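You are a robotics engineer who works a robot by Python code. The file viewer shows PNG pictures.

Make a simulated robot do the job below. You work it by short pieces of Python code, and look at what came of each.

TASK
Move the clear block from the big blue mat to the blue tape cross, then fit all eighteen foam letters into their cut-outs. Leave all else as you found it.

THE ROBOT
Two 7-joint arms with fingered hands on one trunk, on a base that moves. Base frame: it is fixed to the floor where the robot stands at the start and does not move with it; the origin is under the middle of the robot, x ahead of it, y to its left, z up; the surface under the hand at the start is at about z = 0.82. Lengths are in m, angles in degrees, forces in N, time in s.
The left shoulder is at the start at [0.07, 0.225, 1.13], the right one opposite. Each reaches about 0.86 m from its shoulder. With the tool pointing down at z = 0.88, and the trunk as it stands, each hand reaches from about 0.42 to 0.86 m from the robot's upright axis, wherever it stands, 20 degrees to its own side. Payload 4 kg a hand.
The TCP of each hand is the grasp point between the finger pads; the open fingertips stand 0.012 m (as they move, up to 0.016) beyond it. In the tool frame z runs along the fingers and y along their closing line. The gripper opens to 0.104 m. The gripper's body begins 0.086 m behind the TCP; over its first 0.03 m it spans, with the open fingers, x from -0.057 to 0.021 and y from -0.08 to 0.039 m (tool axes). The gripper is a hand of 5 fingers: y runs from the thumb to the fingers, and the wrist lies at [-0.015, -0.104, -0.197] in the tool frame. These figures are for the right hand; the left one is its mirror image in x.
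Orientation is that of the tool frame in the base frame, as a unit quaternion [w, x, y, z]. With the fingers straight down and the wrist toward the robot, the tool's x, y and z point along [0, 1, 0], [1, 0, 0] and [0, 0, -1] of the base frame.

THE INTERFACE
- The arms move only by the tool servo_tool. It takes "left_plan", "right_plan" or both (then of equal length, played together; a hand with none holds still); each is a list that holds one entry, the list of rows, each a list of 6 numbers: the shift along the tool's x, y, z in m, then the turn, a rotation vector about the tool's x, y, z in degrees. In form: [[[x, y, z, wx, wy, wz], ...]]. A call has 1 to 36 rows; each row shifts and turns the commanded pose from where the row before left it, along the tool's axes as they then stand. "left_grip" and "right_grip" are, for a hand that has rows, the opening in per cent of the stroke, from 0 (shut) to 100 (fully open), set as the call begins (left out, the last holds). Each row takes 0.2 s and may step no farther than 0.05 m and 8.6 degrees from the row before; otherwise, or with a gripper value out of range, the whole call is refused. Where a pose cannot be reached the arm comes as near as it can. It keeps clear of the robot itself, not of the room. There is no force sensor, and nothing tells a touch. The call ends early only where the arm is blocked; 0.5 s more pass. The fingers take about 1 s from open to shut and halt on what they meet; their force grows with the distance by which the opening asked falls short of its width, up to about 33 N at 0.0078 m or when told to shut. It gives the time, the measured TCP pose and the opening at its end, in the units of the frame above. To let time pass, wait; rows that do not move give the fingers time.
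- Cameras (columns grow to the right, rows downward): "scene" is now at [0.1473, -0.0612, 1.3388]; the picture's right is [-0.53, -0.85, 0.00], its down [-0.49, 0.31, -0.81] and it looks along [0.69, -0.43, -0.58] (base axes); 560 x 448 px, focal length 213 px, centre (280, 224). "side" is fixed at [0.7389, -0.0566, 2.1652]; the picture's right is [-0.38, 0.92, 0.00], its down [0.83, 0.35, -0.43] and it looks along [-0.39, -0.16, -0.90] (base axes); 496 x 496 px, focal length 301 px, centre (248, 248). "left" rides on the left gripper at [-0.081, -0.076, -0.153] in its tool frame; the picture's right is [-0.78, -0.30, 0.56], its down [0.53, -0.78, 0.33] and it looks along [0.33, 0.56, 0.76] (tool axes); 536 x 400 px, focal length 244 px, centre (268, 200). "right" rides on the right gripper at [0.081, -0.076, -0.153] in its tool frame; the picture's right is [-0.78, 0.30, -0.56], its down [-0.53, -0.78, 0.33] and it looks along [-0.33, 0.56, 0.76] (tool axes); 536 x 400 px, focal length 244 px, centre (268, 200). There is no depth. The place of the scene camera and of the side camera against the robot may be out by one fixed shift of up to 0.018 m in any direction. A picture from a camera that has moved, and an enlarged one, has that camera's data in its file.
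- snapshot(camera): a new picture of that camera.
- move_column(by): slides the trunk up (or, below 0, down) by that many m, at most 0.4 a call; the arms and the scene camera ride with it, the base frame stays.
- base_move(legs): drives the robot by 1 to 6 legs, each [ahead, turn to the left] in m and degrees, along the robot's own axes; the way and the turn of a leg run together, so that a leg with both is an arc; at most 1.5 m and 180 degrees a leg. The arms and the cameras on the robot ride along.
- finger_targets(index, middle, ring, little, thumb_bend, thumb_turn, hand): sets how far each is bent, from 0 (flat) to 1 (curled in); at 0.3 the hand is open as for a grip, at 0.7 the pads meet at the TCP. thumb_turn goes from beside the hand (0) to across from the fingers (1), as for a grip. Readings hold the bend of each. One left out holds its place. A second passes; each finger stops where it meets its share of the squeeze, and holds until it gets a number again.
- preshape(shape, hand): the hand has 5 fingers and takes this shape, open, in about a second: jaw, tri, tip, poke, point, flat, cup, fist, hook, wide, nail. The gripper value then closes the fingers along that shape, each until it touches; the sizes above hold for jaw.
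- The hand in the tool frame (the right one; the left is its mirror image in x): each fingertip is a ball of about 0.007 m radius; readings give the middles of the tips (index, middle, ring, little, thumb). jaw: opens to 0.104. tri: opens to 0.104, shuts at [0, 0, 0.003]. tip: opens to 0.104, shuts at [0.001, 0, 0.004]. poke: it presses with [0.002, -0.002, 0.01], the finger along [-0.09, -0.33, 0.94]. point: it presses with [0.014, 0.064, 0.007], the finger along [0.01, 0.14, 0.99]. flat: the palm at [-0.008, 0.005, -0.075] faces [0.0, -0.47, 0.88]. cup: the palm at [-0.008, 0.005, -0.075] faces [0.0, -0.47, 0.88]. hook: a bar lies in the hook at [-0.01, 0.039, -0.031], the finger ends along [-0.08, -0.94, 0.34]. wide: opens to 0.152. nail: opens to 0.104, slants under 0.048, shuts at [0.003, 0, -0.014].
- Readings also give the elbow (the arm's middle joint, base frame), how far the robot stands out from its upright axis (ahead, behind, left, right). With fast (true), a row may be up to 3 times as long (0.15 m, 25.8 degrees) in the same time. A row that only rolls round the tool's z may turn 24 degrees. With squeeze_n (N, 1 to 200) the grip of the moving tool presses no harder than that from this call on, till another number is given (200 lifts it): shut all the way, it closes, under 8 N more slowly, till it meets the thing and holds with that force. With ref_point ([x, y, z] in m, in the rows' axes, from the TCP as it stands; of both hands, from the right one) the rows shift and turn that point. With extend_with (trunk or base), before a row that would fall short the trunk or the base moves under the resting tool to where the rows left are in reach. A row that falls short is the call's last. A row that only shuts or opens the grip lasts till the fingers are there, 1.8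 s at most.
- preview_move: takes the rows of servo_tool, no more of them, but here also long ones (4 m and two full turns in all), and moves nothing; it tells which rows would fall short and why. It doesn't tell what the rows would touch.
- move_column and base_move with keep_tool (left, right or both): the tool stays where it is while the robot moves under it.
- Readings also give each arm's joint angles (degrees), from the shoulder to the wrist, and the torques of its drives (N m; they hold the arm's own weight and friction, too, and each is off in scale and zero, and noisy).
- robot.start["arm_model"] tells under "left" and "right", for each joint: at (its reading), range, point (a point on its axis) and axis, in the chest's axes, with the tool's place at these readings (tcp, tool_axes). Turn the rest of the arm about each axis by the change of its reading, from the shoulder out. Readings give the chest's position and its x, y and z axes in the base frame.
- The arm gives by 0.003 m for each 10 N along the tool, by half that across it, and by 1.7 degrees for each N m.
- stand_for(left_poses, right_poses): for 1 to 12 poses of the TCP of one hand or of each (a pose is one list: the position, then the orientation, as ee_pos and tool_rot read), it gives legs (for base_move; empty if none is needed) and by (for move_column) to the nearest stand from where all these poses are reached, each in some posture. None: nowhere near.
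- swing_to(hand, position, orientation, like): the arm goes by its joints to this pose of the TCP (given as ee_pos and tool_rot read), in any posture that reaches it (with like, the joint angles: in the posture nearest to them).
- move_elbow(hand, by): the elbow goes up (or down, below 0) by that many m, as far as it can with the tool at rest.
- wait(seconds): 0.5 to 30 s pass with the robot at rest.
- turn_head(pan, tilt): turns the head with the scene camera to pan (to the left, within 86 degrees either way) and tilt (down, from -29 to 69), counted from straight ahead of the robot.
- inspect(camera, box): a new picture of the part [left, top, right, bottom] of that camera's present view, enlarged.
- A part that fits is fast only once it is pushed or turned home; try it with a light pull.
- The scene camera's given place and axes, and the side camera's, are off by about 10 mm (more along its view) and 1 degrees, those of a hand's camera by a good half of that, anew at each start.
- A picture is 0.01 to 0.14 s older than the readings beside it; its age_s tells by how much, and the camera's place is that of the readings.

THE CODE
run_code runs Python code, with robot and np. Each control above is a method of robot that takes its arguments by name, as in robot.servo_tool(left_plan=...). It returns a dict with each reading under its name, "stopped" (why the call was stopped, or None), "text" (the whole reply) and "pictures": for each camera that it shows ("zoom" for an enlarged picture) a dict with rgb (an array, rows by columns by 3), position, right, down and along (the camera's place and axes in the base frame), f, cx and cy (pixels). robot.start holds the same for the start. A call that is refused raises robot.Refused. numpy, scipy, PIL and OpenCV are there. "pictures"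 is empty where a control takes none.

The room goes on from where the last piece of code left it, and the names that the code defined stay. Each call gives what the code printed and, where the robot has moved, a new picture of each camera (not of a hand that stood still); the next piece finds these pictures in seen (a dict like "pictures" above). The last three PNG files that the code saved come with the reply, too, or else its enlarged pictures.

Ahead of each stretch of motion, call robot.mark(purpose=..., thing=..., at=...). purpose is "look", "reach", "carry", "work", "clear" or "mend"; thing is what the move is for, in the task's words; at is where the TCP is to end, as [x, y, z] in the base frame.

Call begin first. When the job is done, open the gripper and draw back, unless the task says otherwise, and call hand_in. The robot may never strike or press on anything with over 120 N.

Request:
begin()

```text
The code runs in /workdir/runs/start0.
time: 0.0
left_ee_pos: [0.5607, 0.1668, 1.0484]
left_tool_rot: [0.0, 0.707, 0.707, 0.0]
left_width: 0.1037
left_shape: jaw
left_bend: [0.3, 0.3, 0.3, 0.3, 0.3, 0.97]
left_fingertips: [[-0.0056, 0.0583, 0.0027], [0.0108, 0.0586, 0.004], [0.0274, 0.0604, 0.0004], [0.0433, 0.0566, -0.0193], [0.0, -0.059, 0.0021]]
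left_joint angles: [74.6, 36.7, -48.2, 109.0, 52.9, -105.0, 51.8]
left_joint torques: [16.47, 1.81, 6.64, 1.05, -0.6, 0.56, 0.01]
left_elbow: [0.3357, 0.4115, 1.0686]
right_ee_pos: [0.5361, -0.2938, 0.9467]
right_tool_rot: [0.0, 0.707, 0.707, -0.001]
right_width: 0.1036
right_shape: jaw
right_bend: [0.3, 0.3, 0.3, 0.3, 0.3, 0.97]
right_fingertips: [[0.0054, 0.0583, 0.0029], [-0.011, 0.0597, 0.0033], [-0.0281, 0.0595, 0.0004], [-0.0428, 0.0569, -0.0191], [0.0, -0.0591, 0.002]]
right_joint angles: [53.6, 61.2, -42.5, 116.6, -125.2, 83.5, -136.5]
right_joint torques: [10.76, 4.96, 6.82, 1.28, -0.61, -0.65, 0.31]
right_elbow: [0.218, -0.5103, 1.0407]
trunk travel left (down, up): [-0.625, 0.315]
robot x, y, heading: [0.0001, -0.0009, 0.0]
stands out: [0.636, 0.27, 0.489, 0.587]
chest position: [0.0002, 0.0004, 1.1305]
chest axes: [[1.0, 0.0, -0.0002], [0.0, 1.0, 0.0001], [0.0002, -0.0001, 1.0]]
head pan, tilt: [-32.2, 35.5]
at 0 s; pictures: scene, right, left, side
```

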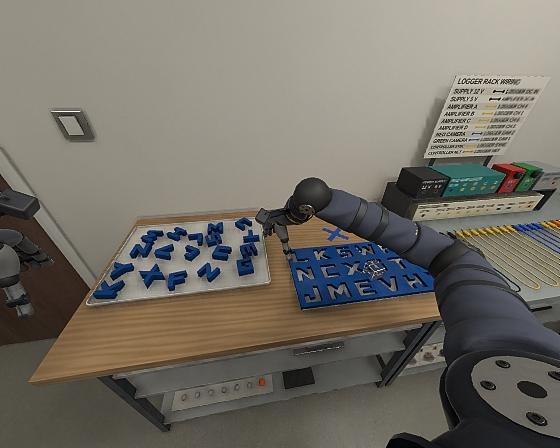

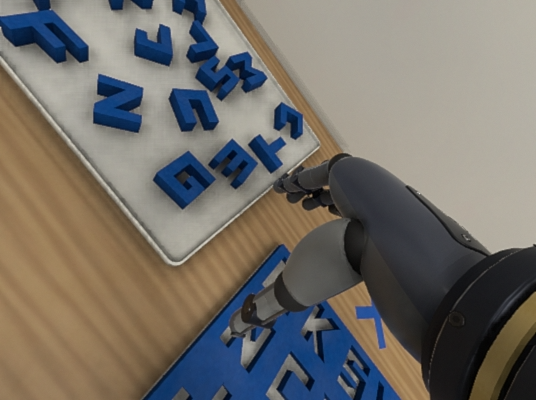

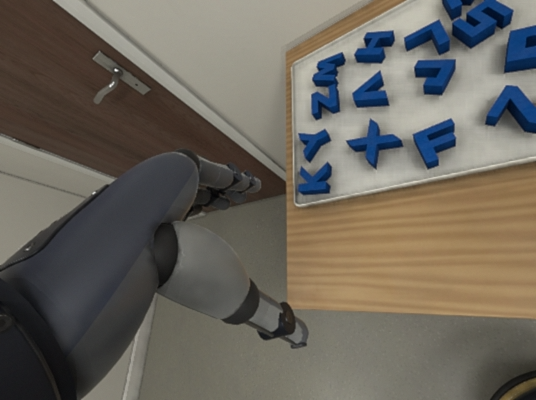

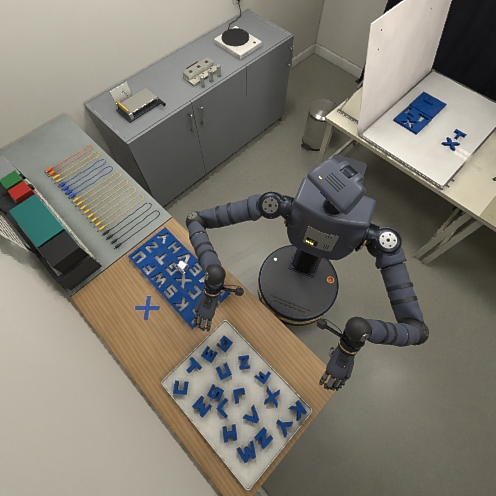

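```python
import pprint
s=robot.start
print(s.keys())
pprint.pprint(s['arm_model'])
for k,p in s['pictures'].items():
    print(k,{a:b for a,b in p.items() if a!='rgb'})
r=robot.inspect(camera='scene',box=[80,200,290,320])
r2=robot.inspect(camera='scene',box=[270,210,450,320])
r3=robot.inspect(camera='side',box=[110,210,250,340])
print(r['text'])
print({a:b for a,b in r['pictures']['zoom'].items() if a!='rgb'}, r['pictures']['zoom']['rgb'].shape)
```

```text
dict_keys(['stopped', 'text', 'time', 'left_ee_pos', 'left_tool_rot', 'left_width', 'left_shape', 'left_bend', 'left_fingertips', 'left_joint angles', 'left_joint torques', 'left_elbow', 'right_ee_pos', 'right_tool_rot', 'right_width', 'right_shape', 'right_bend', 'right_fingertips', 'right_joint angles', 'right_joint torques', 'right_elbow', 'trunk travel left (down, up)', 'robot x, y, heading', 'stands out', 'chest position', 'chest axes', 'head pan, tilt', 'pictures', 'arm_model'])
{'left': {'at': [74.6, 36.71, -48.15, 109.0, 52.89, -104.95, 51.8],
          'axis': [[0.0, -1.0, 0.0001],
                   [0.2654, 0.0001, 0.9641],
                   [-0.7729, -0.5977, 0.2128],
                   [0.1867, -0.5349, -0.824],
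                   [-0.3217, 0.7592, -0.5657],
                   [-0.6276, -0.6184, -0.473],
                   [-0.602, 0.0001, 0.7985]],
          'point': [[0.0698, 0.1551, 0.0001],
                    [0.0698, 0.2251, 0.0001],
                    [0.1463, 0.2842, -0.021],
                    [0.337, 0.4104, -0.0597],
                    [0.3875, 0.3425, -0.0042],
                    [0.4553, 0.1824, 0.1151],
                    [0.4884, 0.1824, 0.0712]],
          'range': [[-66.0, 170.0],
                    [-23.0, 147.0],
                    [-147.0, 147.0],
                    [2.0, 144.0],
                    [-164.0, 164.0],
                    [-115.0, 115.0],
                    [-172.0, 172.0]],
          'slides': [False, False, False, False, False, False, False],
          'tcp': [0.5598, 0.1674, -0.0821],
          'tool_axes': [[0.0001, 1.0, -0.0001],
                        [1.0, -0.0001, 0.0002],
                        [0.0002, -0.0001, -1.0]]},
 'right': {'at': [53.55, 61.15, -42.51, 116.59, -125.25, 83.54, -136.53],
           'axis': [[0.0, -1.0, 0.0001],
                    [-0.5939, 0.0, -0.8045],
                    [0.3881, -0.8759, -0.2865],
                    [-0.1181, -0.3556, 0.9271],
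                    [0.6436, 0.6836, 0.3442],
                    [-0.5494, 0.7257, -0.4141],
                    [0.6018, -0.0001, -0.7986]],
           'point': [[0.0698, -0.1549, 0.0001],
                     [0.0698, -0.2249, 0.0001],
                     [0.1082, -0.3117, -0.0283],
                     [0.2162, -0.5075, -0.0896],
                     [0.2951, -0.4524, -0.0584],
                     [0.4308, -0.3083, 0.0141],
                     [0.4639, -0.3083, -0.0298]],
           'range': [[-66.0, 170.0],
                     [-23.0, 147.0],
                     [-147.0, 147.0],
                     [2.0, 144.0],
                     [-164.0, 164.0],
                     [-115.0, 115.0],
                     [-172.0, 172.0]],
           'slides': [False, False, False, False, False, False, False],
           'tcp': [0.5353, -0.2933, -0.1831],
           'tool_axes': [[0.0001, 1.0, -0.0001],
                         [1.0, -0.0001, 0.0],
                         [0.0, -0.0001, -1.0]]}}
scene {'position': array([ 0.1473, -0.0612,  1.3388]), 'right': array([-0.5333, -0.8459,  0.    ]), 'down': array([-0.4914,  0.3098, -0.814 ]), 'along': array([ 0.6885, -0.4341, -0.5809]), 'f': 212.8, 'cx': 280.0, 'cy': 224.0, 'age_s': 0.028}
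right {'position': array([ 0.4599, -0.2116,  1.0994]), 'right': array([ 0.2954, -0.776 ,  0.5574]), 'down': array([-0.7774, -0.5343, -0.3319]), 'along': array([ 0.5554, -0.3352, -0.7609]), 'f': 244.5, 'cx': 268.0, 'cy': 200.0, 'age_s': 0.054}
left {'position': array([0.4838, 0.0857, 1.2003]), 'right': array([-0.2967, -0.7761, -0.5565]), 'down': array([-0.7765,  0.5353, -0.3326]), 'along': array([ 0.5561,  0.3334, -0.7613]), 'f': 244.5, 'cx': 268.0, 'cy': 200.0, 'age_s': 0.043}
side {'position': array([ 0.7389, -0.0566,  2.1652]), 'right': array([-0.3843,  0.9232,  0.    ]), 'down': array([ 0.8347,  0.3474, -0.4274]), 'along': array([-0.3946, -0.1642, -0.9041]), 'f': 301.3, 'cx': 248.0, 'cy': 248.0, 'age_s': 0.032}
2.67 times; it has an f, cx and cy of its own
{'position': array([ 0.1473, -0.0612,  1.3388]), 'right': array([-0.5333, -0.8459,  0.    ]), 'down': array([-0.4914,  0.3098, -0.814 ]), 'along': array([ 0.6885, -0.4341, -0.5809]), 'f': 567.4, 'cx': 533.3, 'cy': 128.0, 'age_s': 0.028} (448, 560, 3)
at 0 s; pictures: 002_zoom.png, 003_zoom.png, 004_zoom.png
```

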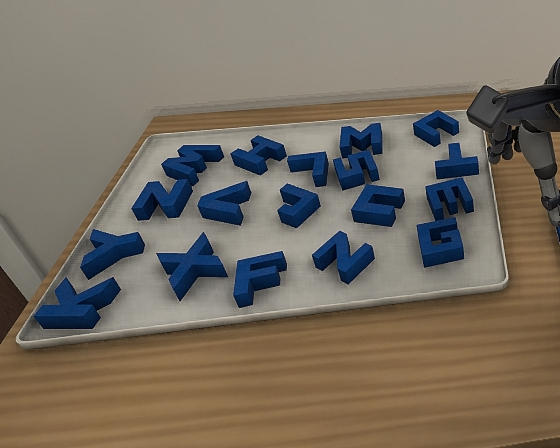

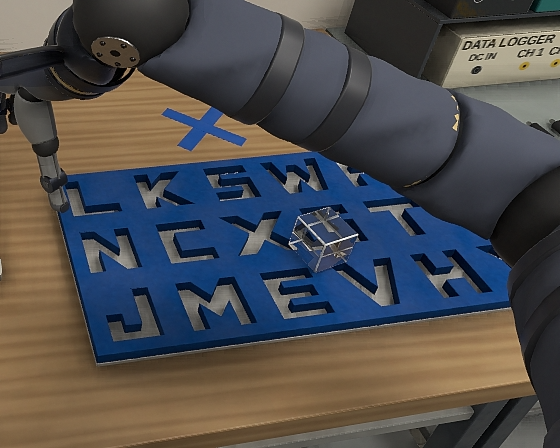

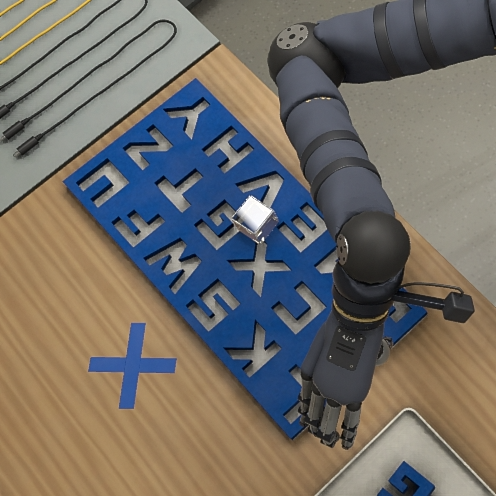

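```python
import cv2, pickle
from PIL import Image, ImageDraw
from scipy.spatial.transform import Rotation as Rot
np.set_printoptions(precision=4,suppress=True,linewidth=150)
def camR(p):
    M=np.array([p['right'],p['down'],p['along']]).T
    u,_,vt=np.linalg.svd(M); return u@vt
def proj(p,X):
    X=np.asarray(X,float); c=(X-p['position'])@camR(p)
    return np.stack([p['cx']+p['f']*c[...,0]/c[...,2],p['cy']+p['f']*c[...,1]/c[...,2]],-1)
def ray(p,uv):
    uv=np.asarray(uv,float)
    d=np.stack([(uv[...,0]-p['cx'])/p['f'],(uv[...,1]-p['cy'])/p['f'],np.ones(uv.shape[:-1])],-1)
    return d@camR(p).T
def back(p,uv,z):
    d=ray(p,uv); t=(z-p['position'][2])/d[...,2]
    return p['position']+d*t[...,None]
def ortho(p,c,ang,w,h,z,res=0.0005):
    # image up = direction ang (deg), right = ang-90
    a=np.radians(ang); up=np.array([np.cos(a),np.sin(a)]); rt=np.array([np.sin(a),-np.cos(a)])
    W=int(w/res);H=int(h/res)
    jj,ii=np.meshgrid(np.arange(W),np.arange(H))
    P=np.array(c)[:2]+((jj-W/2+.5)*res)[...,None]*rt-((ii-H/2+.5)*res)[...,None]*up
    X=np.concatenate([P,np.full((H,W,1),z)],-1)
    uv=proj(p,X)-0.5
    return cv2.remap(np.ascontiguousarray(p['rgb']),uv[...,0].astype('f4'),uv[...,1].astype('f4'),cv2.INTER_CUBIC)
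def save(im,n): Image.fromarray(np.ascontiguousarray(im)).save(n)
def zoom(cam,box):
    return robot.inspect(camera=cam,box=box)['pictures']['zoom']
zs_tray=zoom('side',[150,315,325,490])
zs_mat=zoom('side',[120,215,240,335])
zc_tray=r['pictures']['zoom']; zc_mat=r2['pictures']['zoom']
for nm,p,pts in [('side mat',r3['pictures']['zoom'],[[194,79],[64,181],[293,439],[425,316],[132,365],[256,217]]),('scene mat',zc_mat,[[97,357],[204,126],[323,230]])]:
    print(nm,back(p,pts,0.83))
save(ortho(zs_tray,[0.68,-0.0],-35,0.6,0.45,0.84),'a.png')
save(ortho(zs_mat,[0.42,-0.48],-35,0.6,0.45,0.83),'b.png')
save(ortho(zc_mat,[0.42,-0.48],-35,0.6,0.45,0.83),'c.png')
```

```text
side mat [[ 0.2112 -0.733   0.83  ]
 [ 0.4193 -0.8184  0.83  ]
 [ 0.608  -0.3716  0.83  ]
 [ 0.4035 -0.2855  0.83  ]
 [ 0.6042 -0.6015  0.83  ]
 [ 0.3654 -0.5514  0.83  ]]
scene mat [[ 0.3968 -0.2849  0.83  ]
 [ 0.5819 -0.5897  0.83  ]
 [ 0.3892 -0.5696  0.83  ]]
at 0 s; pictures: a.png, b.png, c.png
```

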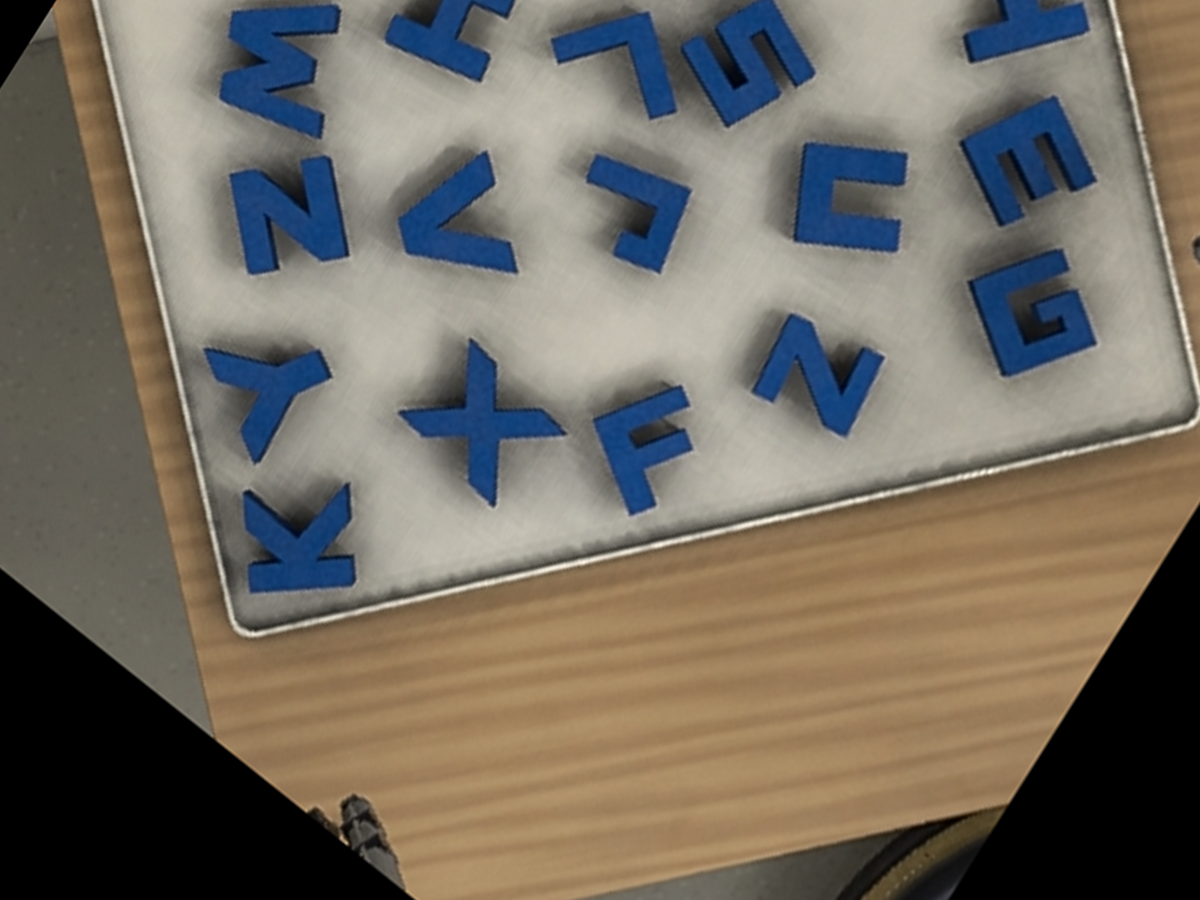

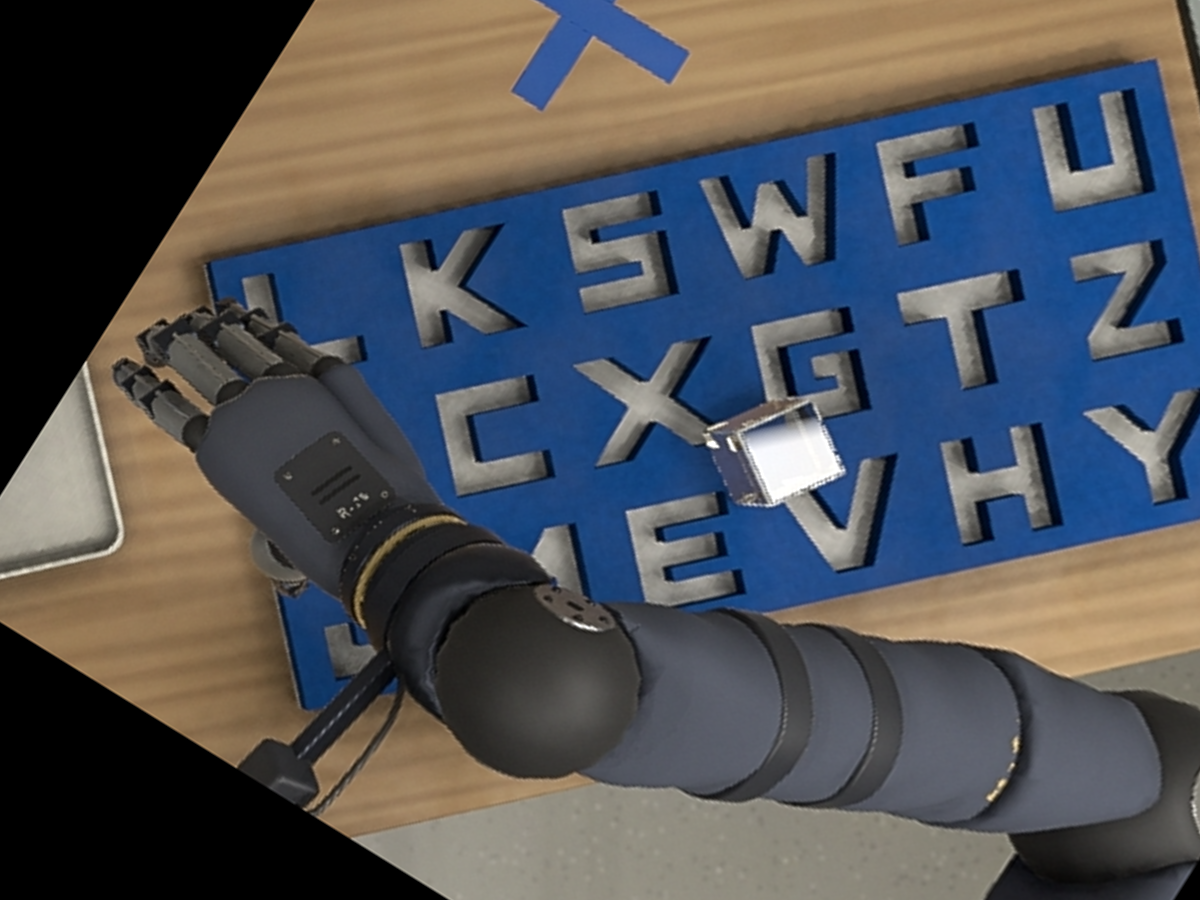

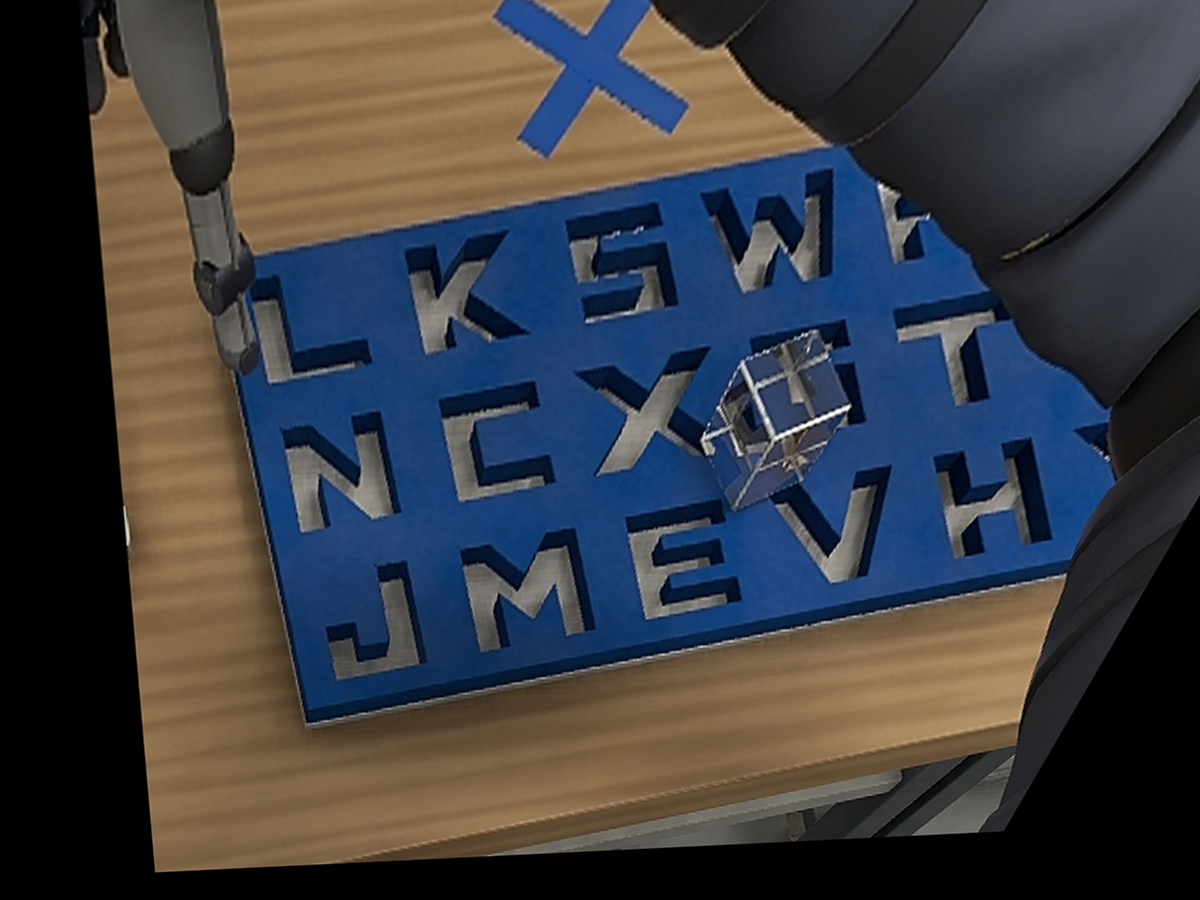

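```python
S0=dict(robot.start['pictures'])
a=zoom('right',[140,60,340,220]); b=zoom('right',[190,230,400,400]); c=zoom('left',[280,40,500,210])
R0a,R0b,L0a=a,b,c
print(a['rgb'].shape)
```

```text
(400, 536, 3)
at 0 s; pictures: 007_zoom.png, 008_zoom.png, 009_zoom.png
```

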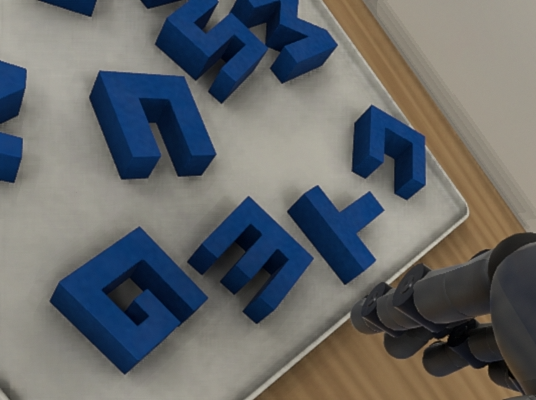

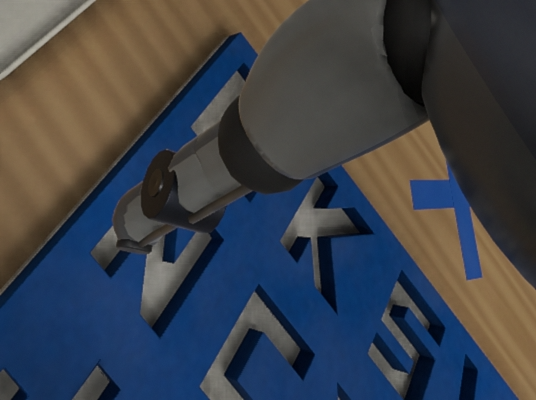

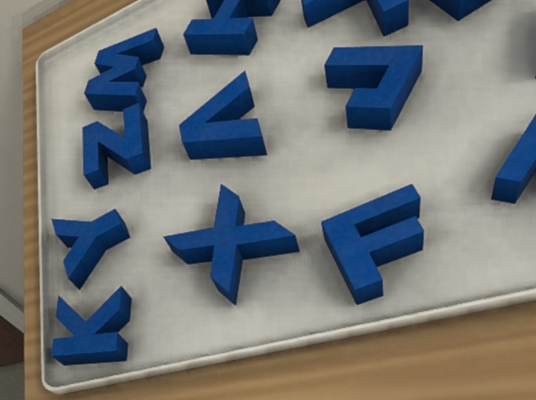

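```python
import time
SZ={'scene':(560,448),'side':(496,496),'left':(536,400),'right':(536,400)}
def hires(cam,box=None,k=4):
    W,H=SZ[cam]
    if box is None: box=[0,0,W,H]
    l,t,r_,b_=box
    l=max(0,int(l));t=max(0,int(t));r_=min(W,int(np.ceil(r_)));b_=min(H,int(np.ceil(b_)))
    tw,th=W/k,H/k
    nx=max(1,int(np.ceil((r_-l-tw)/(tw-3)))+1); ny=max(1,int(np.ceil((b_-t-th)/(th-3)))+1)
    xs=np.linspace(l,max(l,r_-tw),nx); ys=np.linspace(t,max(t,b_-th),ny)
    tiles=[]
    for y in ys:
        for x in xs:
            x0=min(x,W-tw);y0=min(y,H-th)
            tiles.append(zoom(cam,[x0,y0,x0+tw,y0+th]))
    return tiles
t0=time.time()
T=hires('side',[150,315,325,490],6)
print(time.time()-t0,len(T))
for p in T: print(p['f'],p['cx'],p['cy'],p['rgb'].shape)
```

```text
4.202200889587402 9
1807.0 587.8 -401.8 (496, 496, 3)
1807.0 311.0 -401.8 (496, 496, 3)
1807.0 34.2 -401.8 (496, 496, 3)
1807.0 587.8 -678.6 (496, 496, 3)
1809.2 311.1 -679.7 (496, 496, 3)
1807.0 34.2 -678.6 (496, 496, 3)
1807.0 587.8 -955.4 (496, 496, 3)
1807.0 311.0 -955.4 (496, 496, 3)
1807.0 34.2 -955.4 (496, 496, 3)
at 0 s; pictures: 016_zoom.png, 017_zoom.png, 018_zoom.png
```

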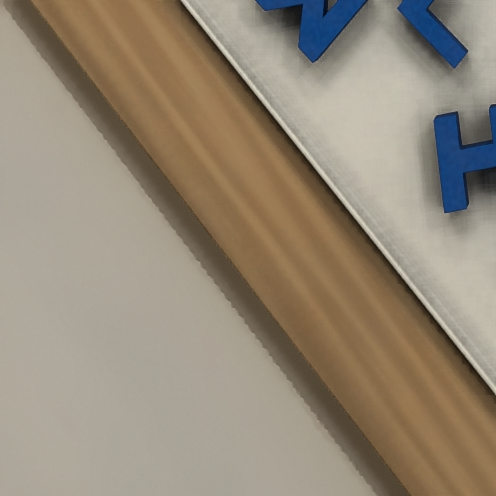

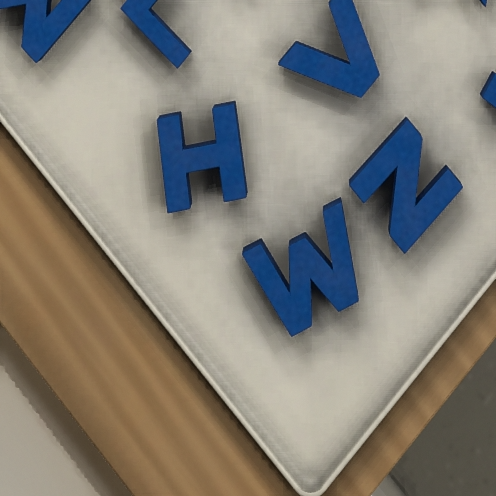

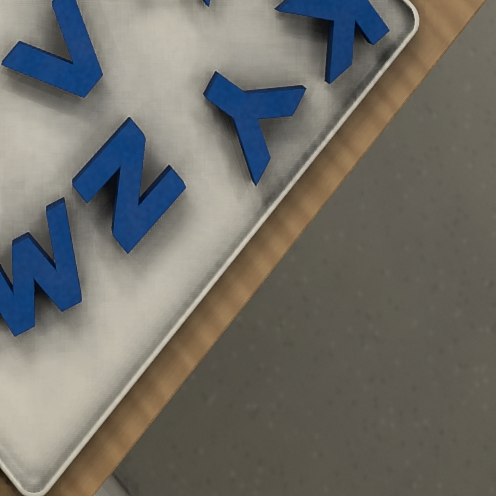

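```python
F0={'scene':212.8,'side':301.3,'left':244.5,'right':244.5}
def stitch(tiles):
    f=np.median([p['f'] for p in tiles])
    ex=[]
    for p in tiles:
        h,w=p['rgb'].shape[:2]; s=f/p['f']
        ex.append([-p['cx']*s,-p['cy']*s,(w-p['cx'])*s,(h-p['cy'])*s])
    ex=np.array(ex); x0,y0=ex[:,0].min(),ex[:,1].min(); W=int(round(ex[:,2].max()-x0));H=int(round(ex[:,3].max()-y0))
    acc=np.zeros((H,W,3),'f4'); ws=np.zeros((H,W),'f4')
    for p,e in zip(tiles,ex):
        h,w=p['rgb'].shape[:2]; s=f/p['f']
        M=np.array([[s,0,e[0]-x0+0.5*s-0.5],[0,s,e[1]-y0+0.5*s-0.5]])
        wy=np.minimum(np.arange(h)+.5,h-np.arange(h)-.5).clip(0,10);wx=np.minimum(np.arange(w)+.5,w-np.arange(w)-.5).clip(0,10)
        wt=(wy[:,None]*wx[None]).astype('f4')
        ww=cv2.warpAffine(wt,M,(W,H))
        acc+=cv2.warpAffine(p['rgb'].astype('f4'),M,(W,H),flags=cv2.INTER_CUBIC,borderMode=cv2.BORDER_REPLICATE)*ww[...,None]; ws+=ww
    q={k:v for k,v in tiles[0].items()}
    q['rgb']=(acc/np.maximum(ws,1e-6)[...,None]).clip(0,255).astype('u1'); q['f']=f;q['cx']=-x0;q['cy']=-y0
    return q
def big(cam,box=None,k=4): return stitch(hires(cam,box,k))
B0={}
B0['side_tray']=stitch(T)
B0['side_mat']=big('side',[120,215,240,335],6)
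B0['scene']=big('scene',[80,205,450,320],6)
B0['right']=big('right',None,4)
B0['left']=big('left',[270,0,536,330],4)
TA=-23.5
def tb(u,v):
    a=np.radians(TA); return np.array([v*np.cos(a)+u*np.sin(a), v*np.sin(a)-u*np.cos(a)])
def uvof(P):
    P=np.asarray(P);a=np.radians(TA); return np.stack([P[...,0]*np.sin(a)-P[...,1]*np.cos(a),P[...,0]*np.cos(a)+P[...,1]*np.sin(a)],-1)
save(ortho(B0['side_tray'],tb(-0.25,0.72),TA,0.56,0.42,0.84),'a.png')
save(ortho(B0['scene'],tb(-0.25,0.72),TA,0.56,0.42,0.84),'b.png')
save(ortho(B0['right'],tb(-0.25,0.72),TA,0.56,0.42,0.84),'c.png')
```

```text
at 0 s; pictures: a.png, b.png, c.png
```

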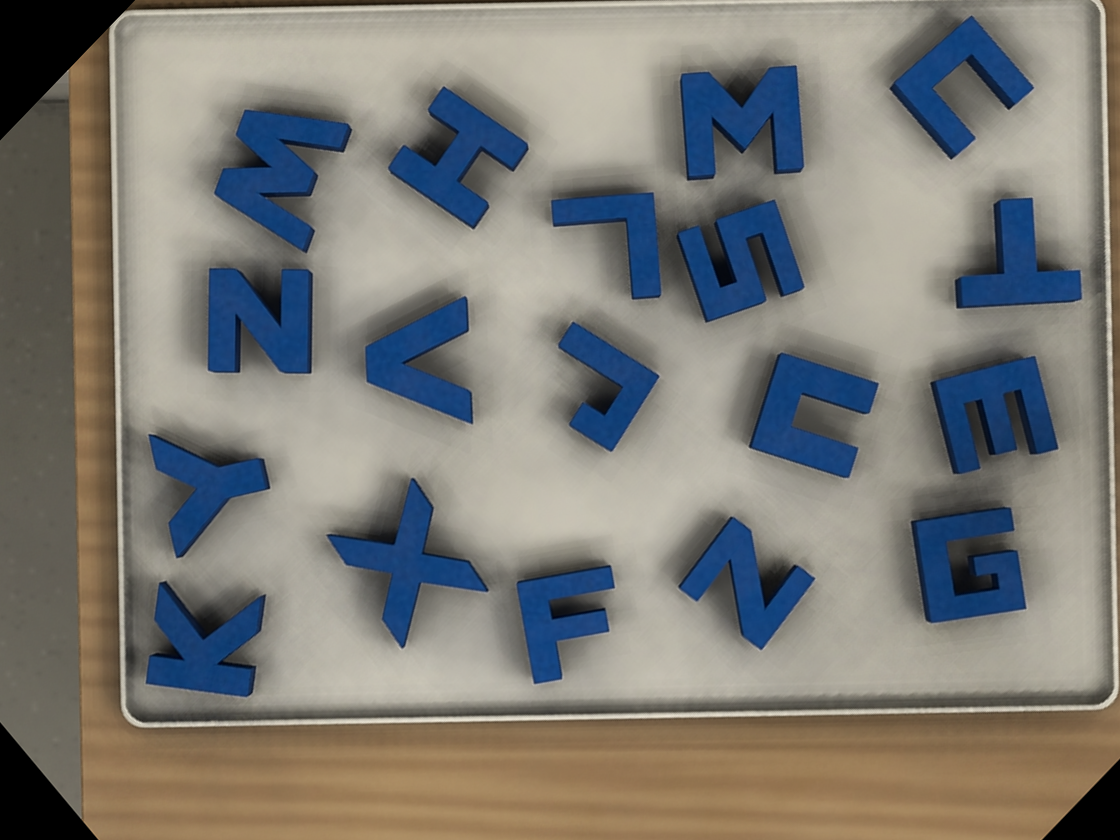

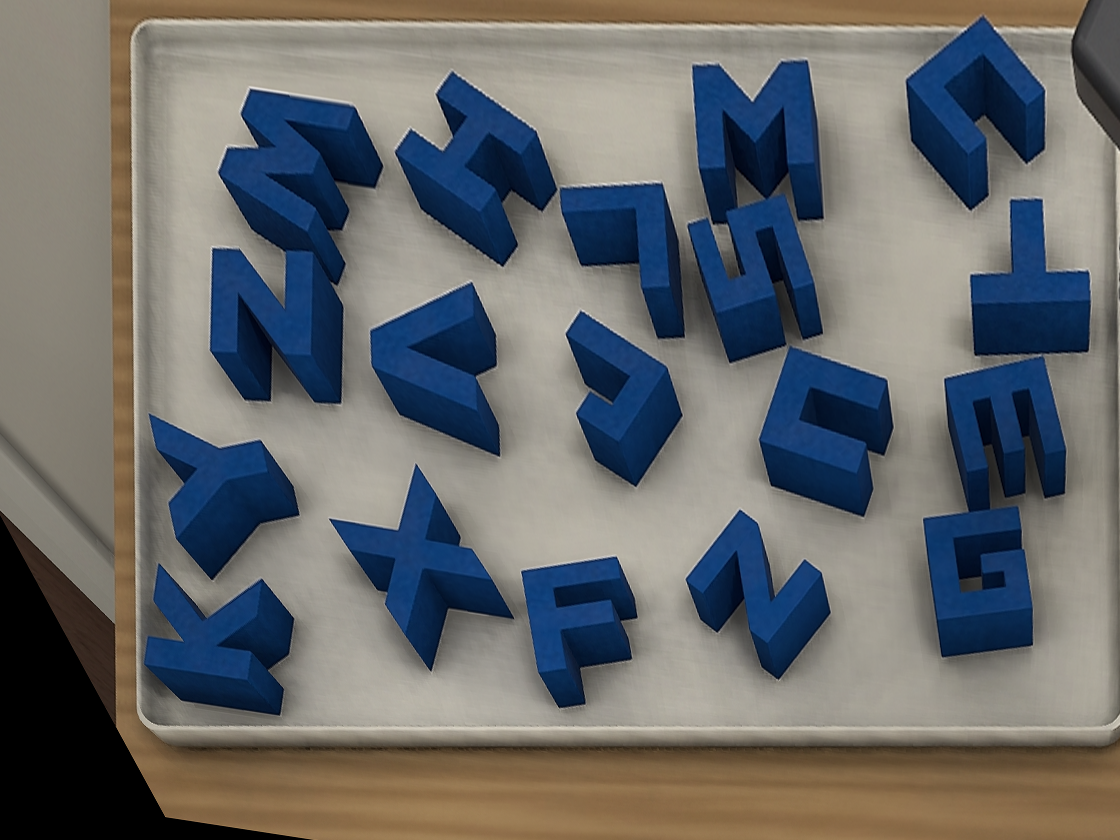

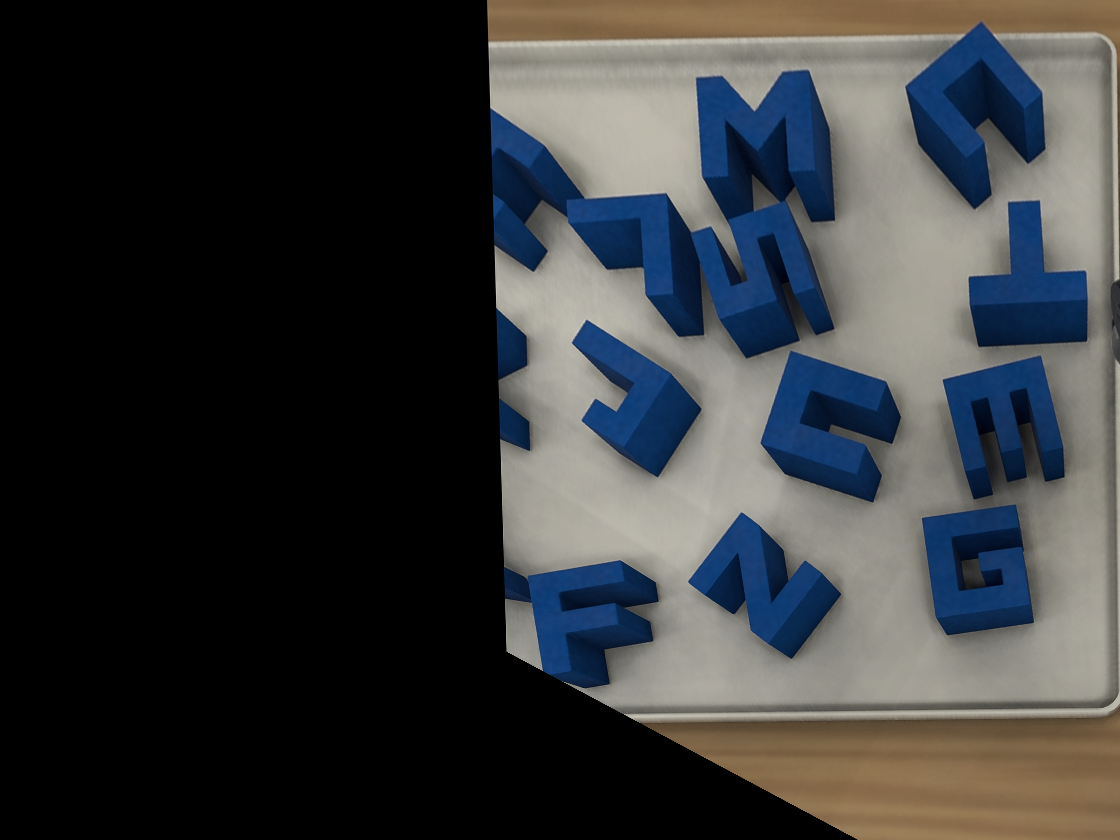

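```python
rough={'W':(285,158,-107),'H':(465,145,56),'M':(752,118,2),'C':(975,85,-49),'T':(1028,250,182),'L':(613,237,182),'S':(748,262,107),'N':(262,300,0),'V':(420,345,-88),'J':(612,370,58),'U':(822,410,-107),'E':(1000,415,-77),'G':(975,562,7),'Y':(200,475,103),'X':(408,550,35),'F':(572,618,9),'Z':(752,575,52),'K':(205,622,84)}
LP={}
for k,(x,y,a) in rough.items():
    c=tb(-0.25+(x-560)*0.0005,0.72-(y-420)*0.0005); LP[k]=np.array([c[0],c[1],TA+a])  # angle = base heading of the letter's up
def gam(im,g=0.6): return (255*(im/255.)**g).astype('u1')
def crop_grid(p,pose,z,size=0.08,res=0.0002,label=''):
    im=gam(ortho(p,pose[:2],pose[2],size,size,z,res)); n=im.shape[0]
    ov=im.copy()
    for i in range(-4,5):
        q=int(n/2+i*0.01/res); col=(255,60,60) if i==0 else (255,255,0)
        cv2.line(ov,(q,0),(q,n),col,1);cv2.line(ov,(0,q),(n,q),col,1)
    im=cv2.addWeighted(im,0.75,ov,0.25,0)
    cv2.putText(im,label,(4,22),0,0.8,(255,0,0),2)
    return im
ks=list(rough)
for n,sub in zip('abc',[ks[:6],ks[6:12],ks[12:]]):
    ims=[crop_grid(B0['scene'],LP[k],0.84,label=k) for k in sub]
    save(np.vstack([np.hstack(ims[:3]),np.hstack(ims[3:])]),n+'.png')
```

```text
at 0 s; pictures: a.png, b.png, c.png
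```

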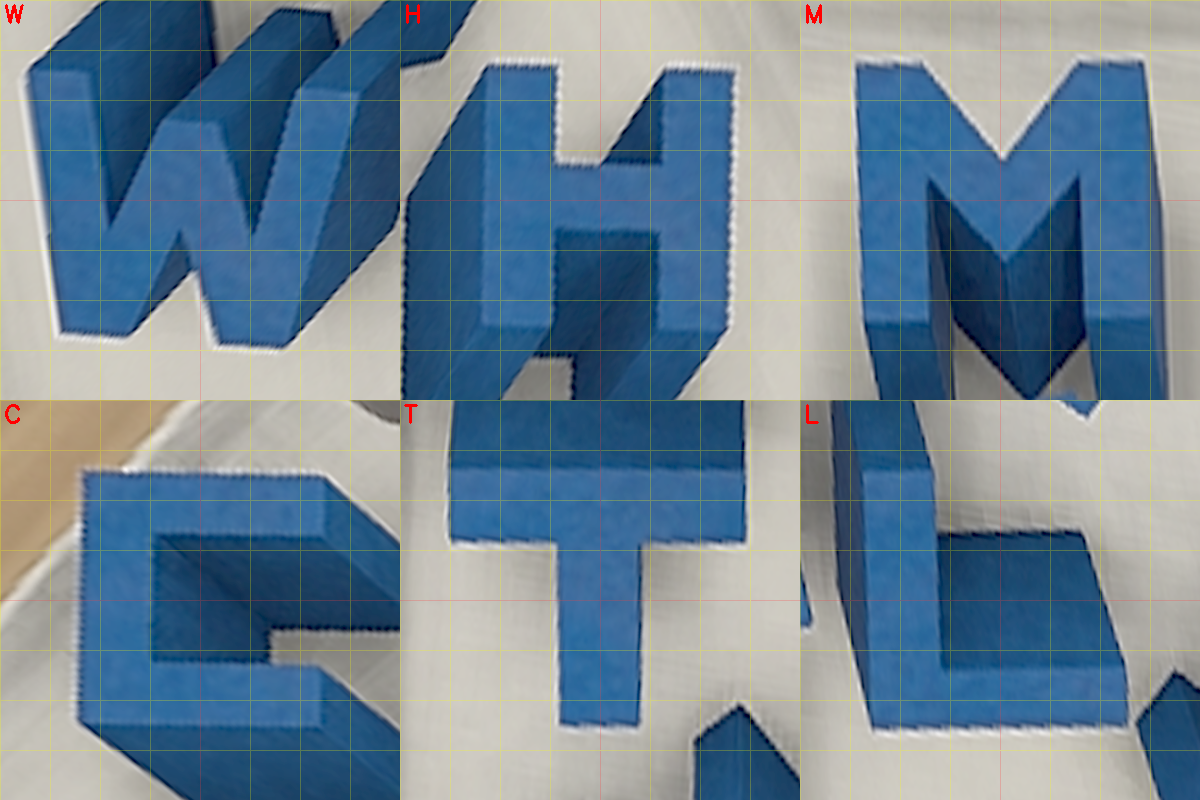

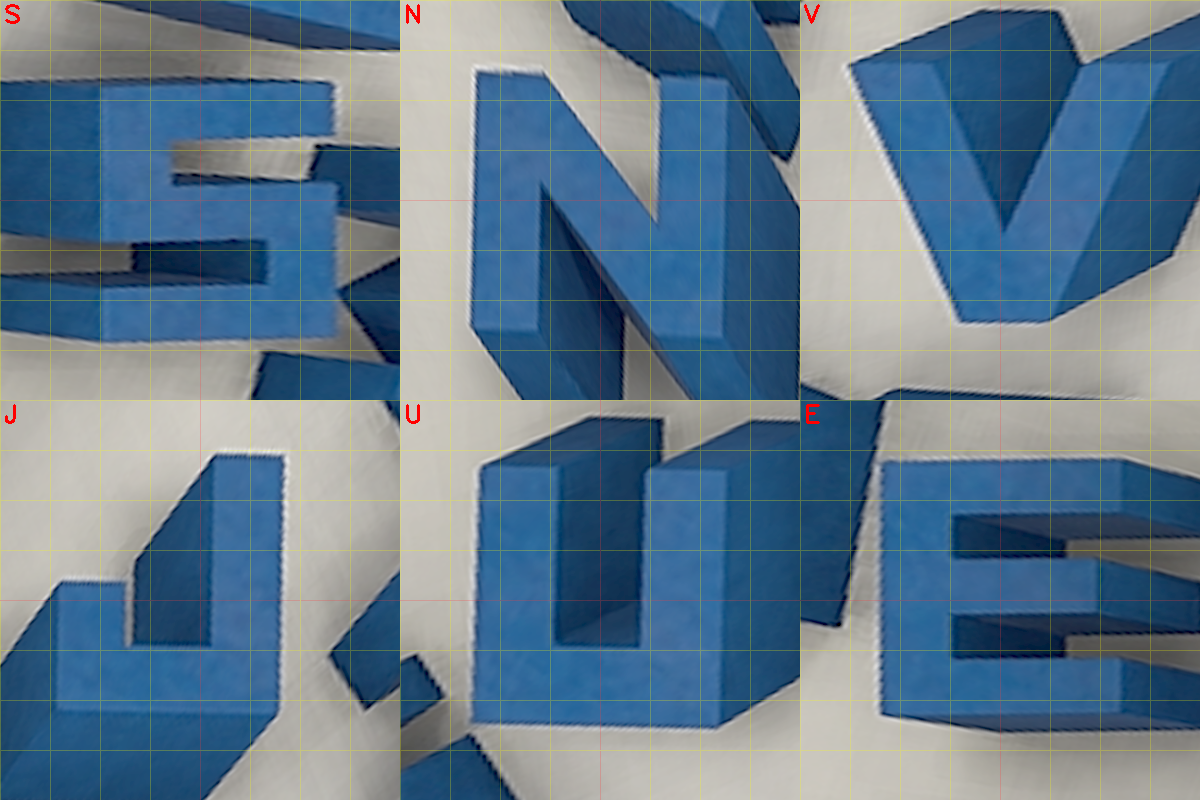

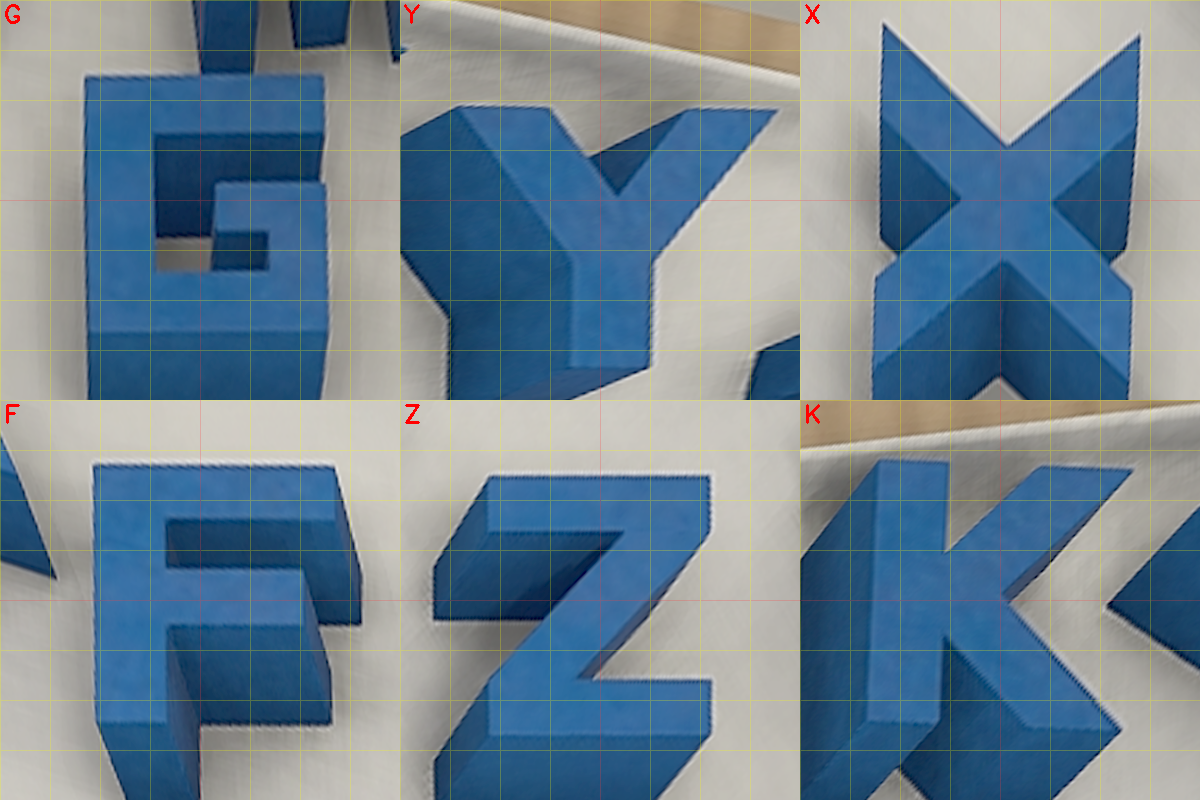

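```python
save(gam(ortho(B0['side_mat'],tb(0.35,0.62),TA,0.56,0.34,0.833,0.0004)),'a.png')
save(gam(ortho(B0['scene'],tb(0.35,0.62),TA,0.56,0.34,0.833,0.0004)),'b.png')
save(gam(ortho(B0['right'],tb(0.35,0.62),TA,0.56,0.34,0.833,0.0004)),'c.png')
```

```text
at 0 s; pictures: a.png, b.png, c.png
```

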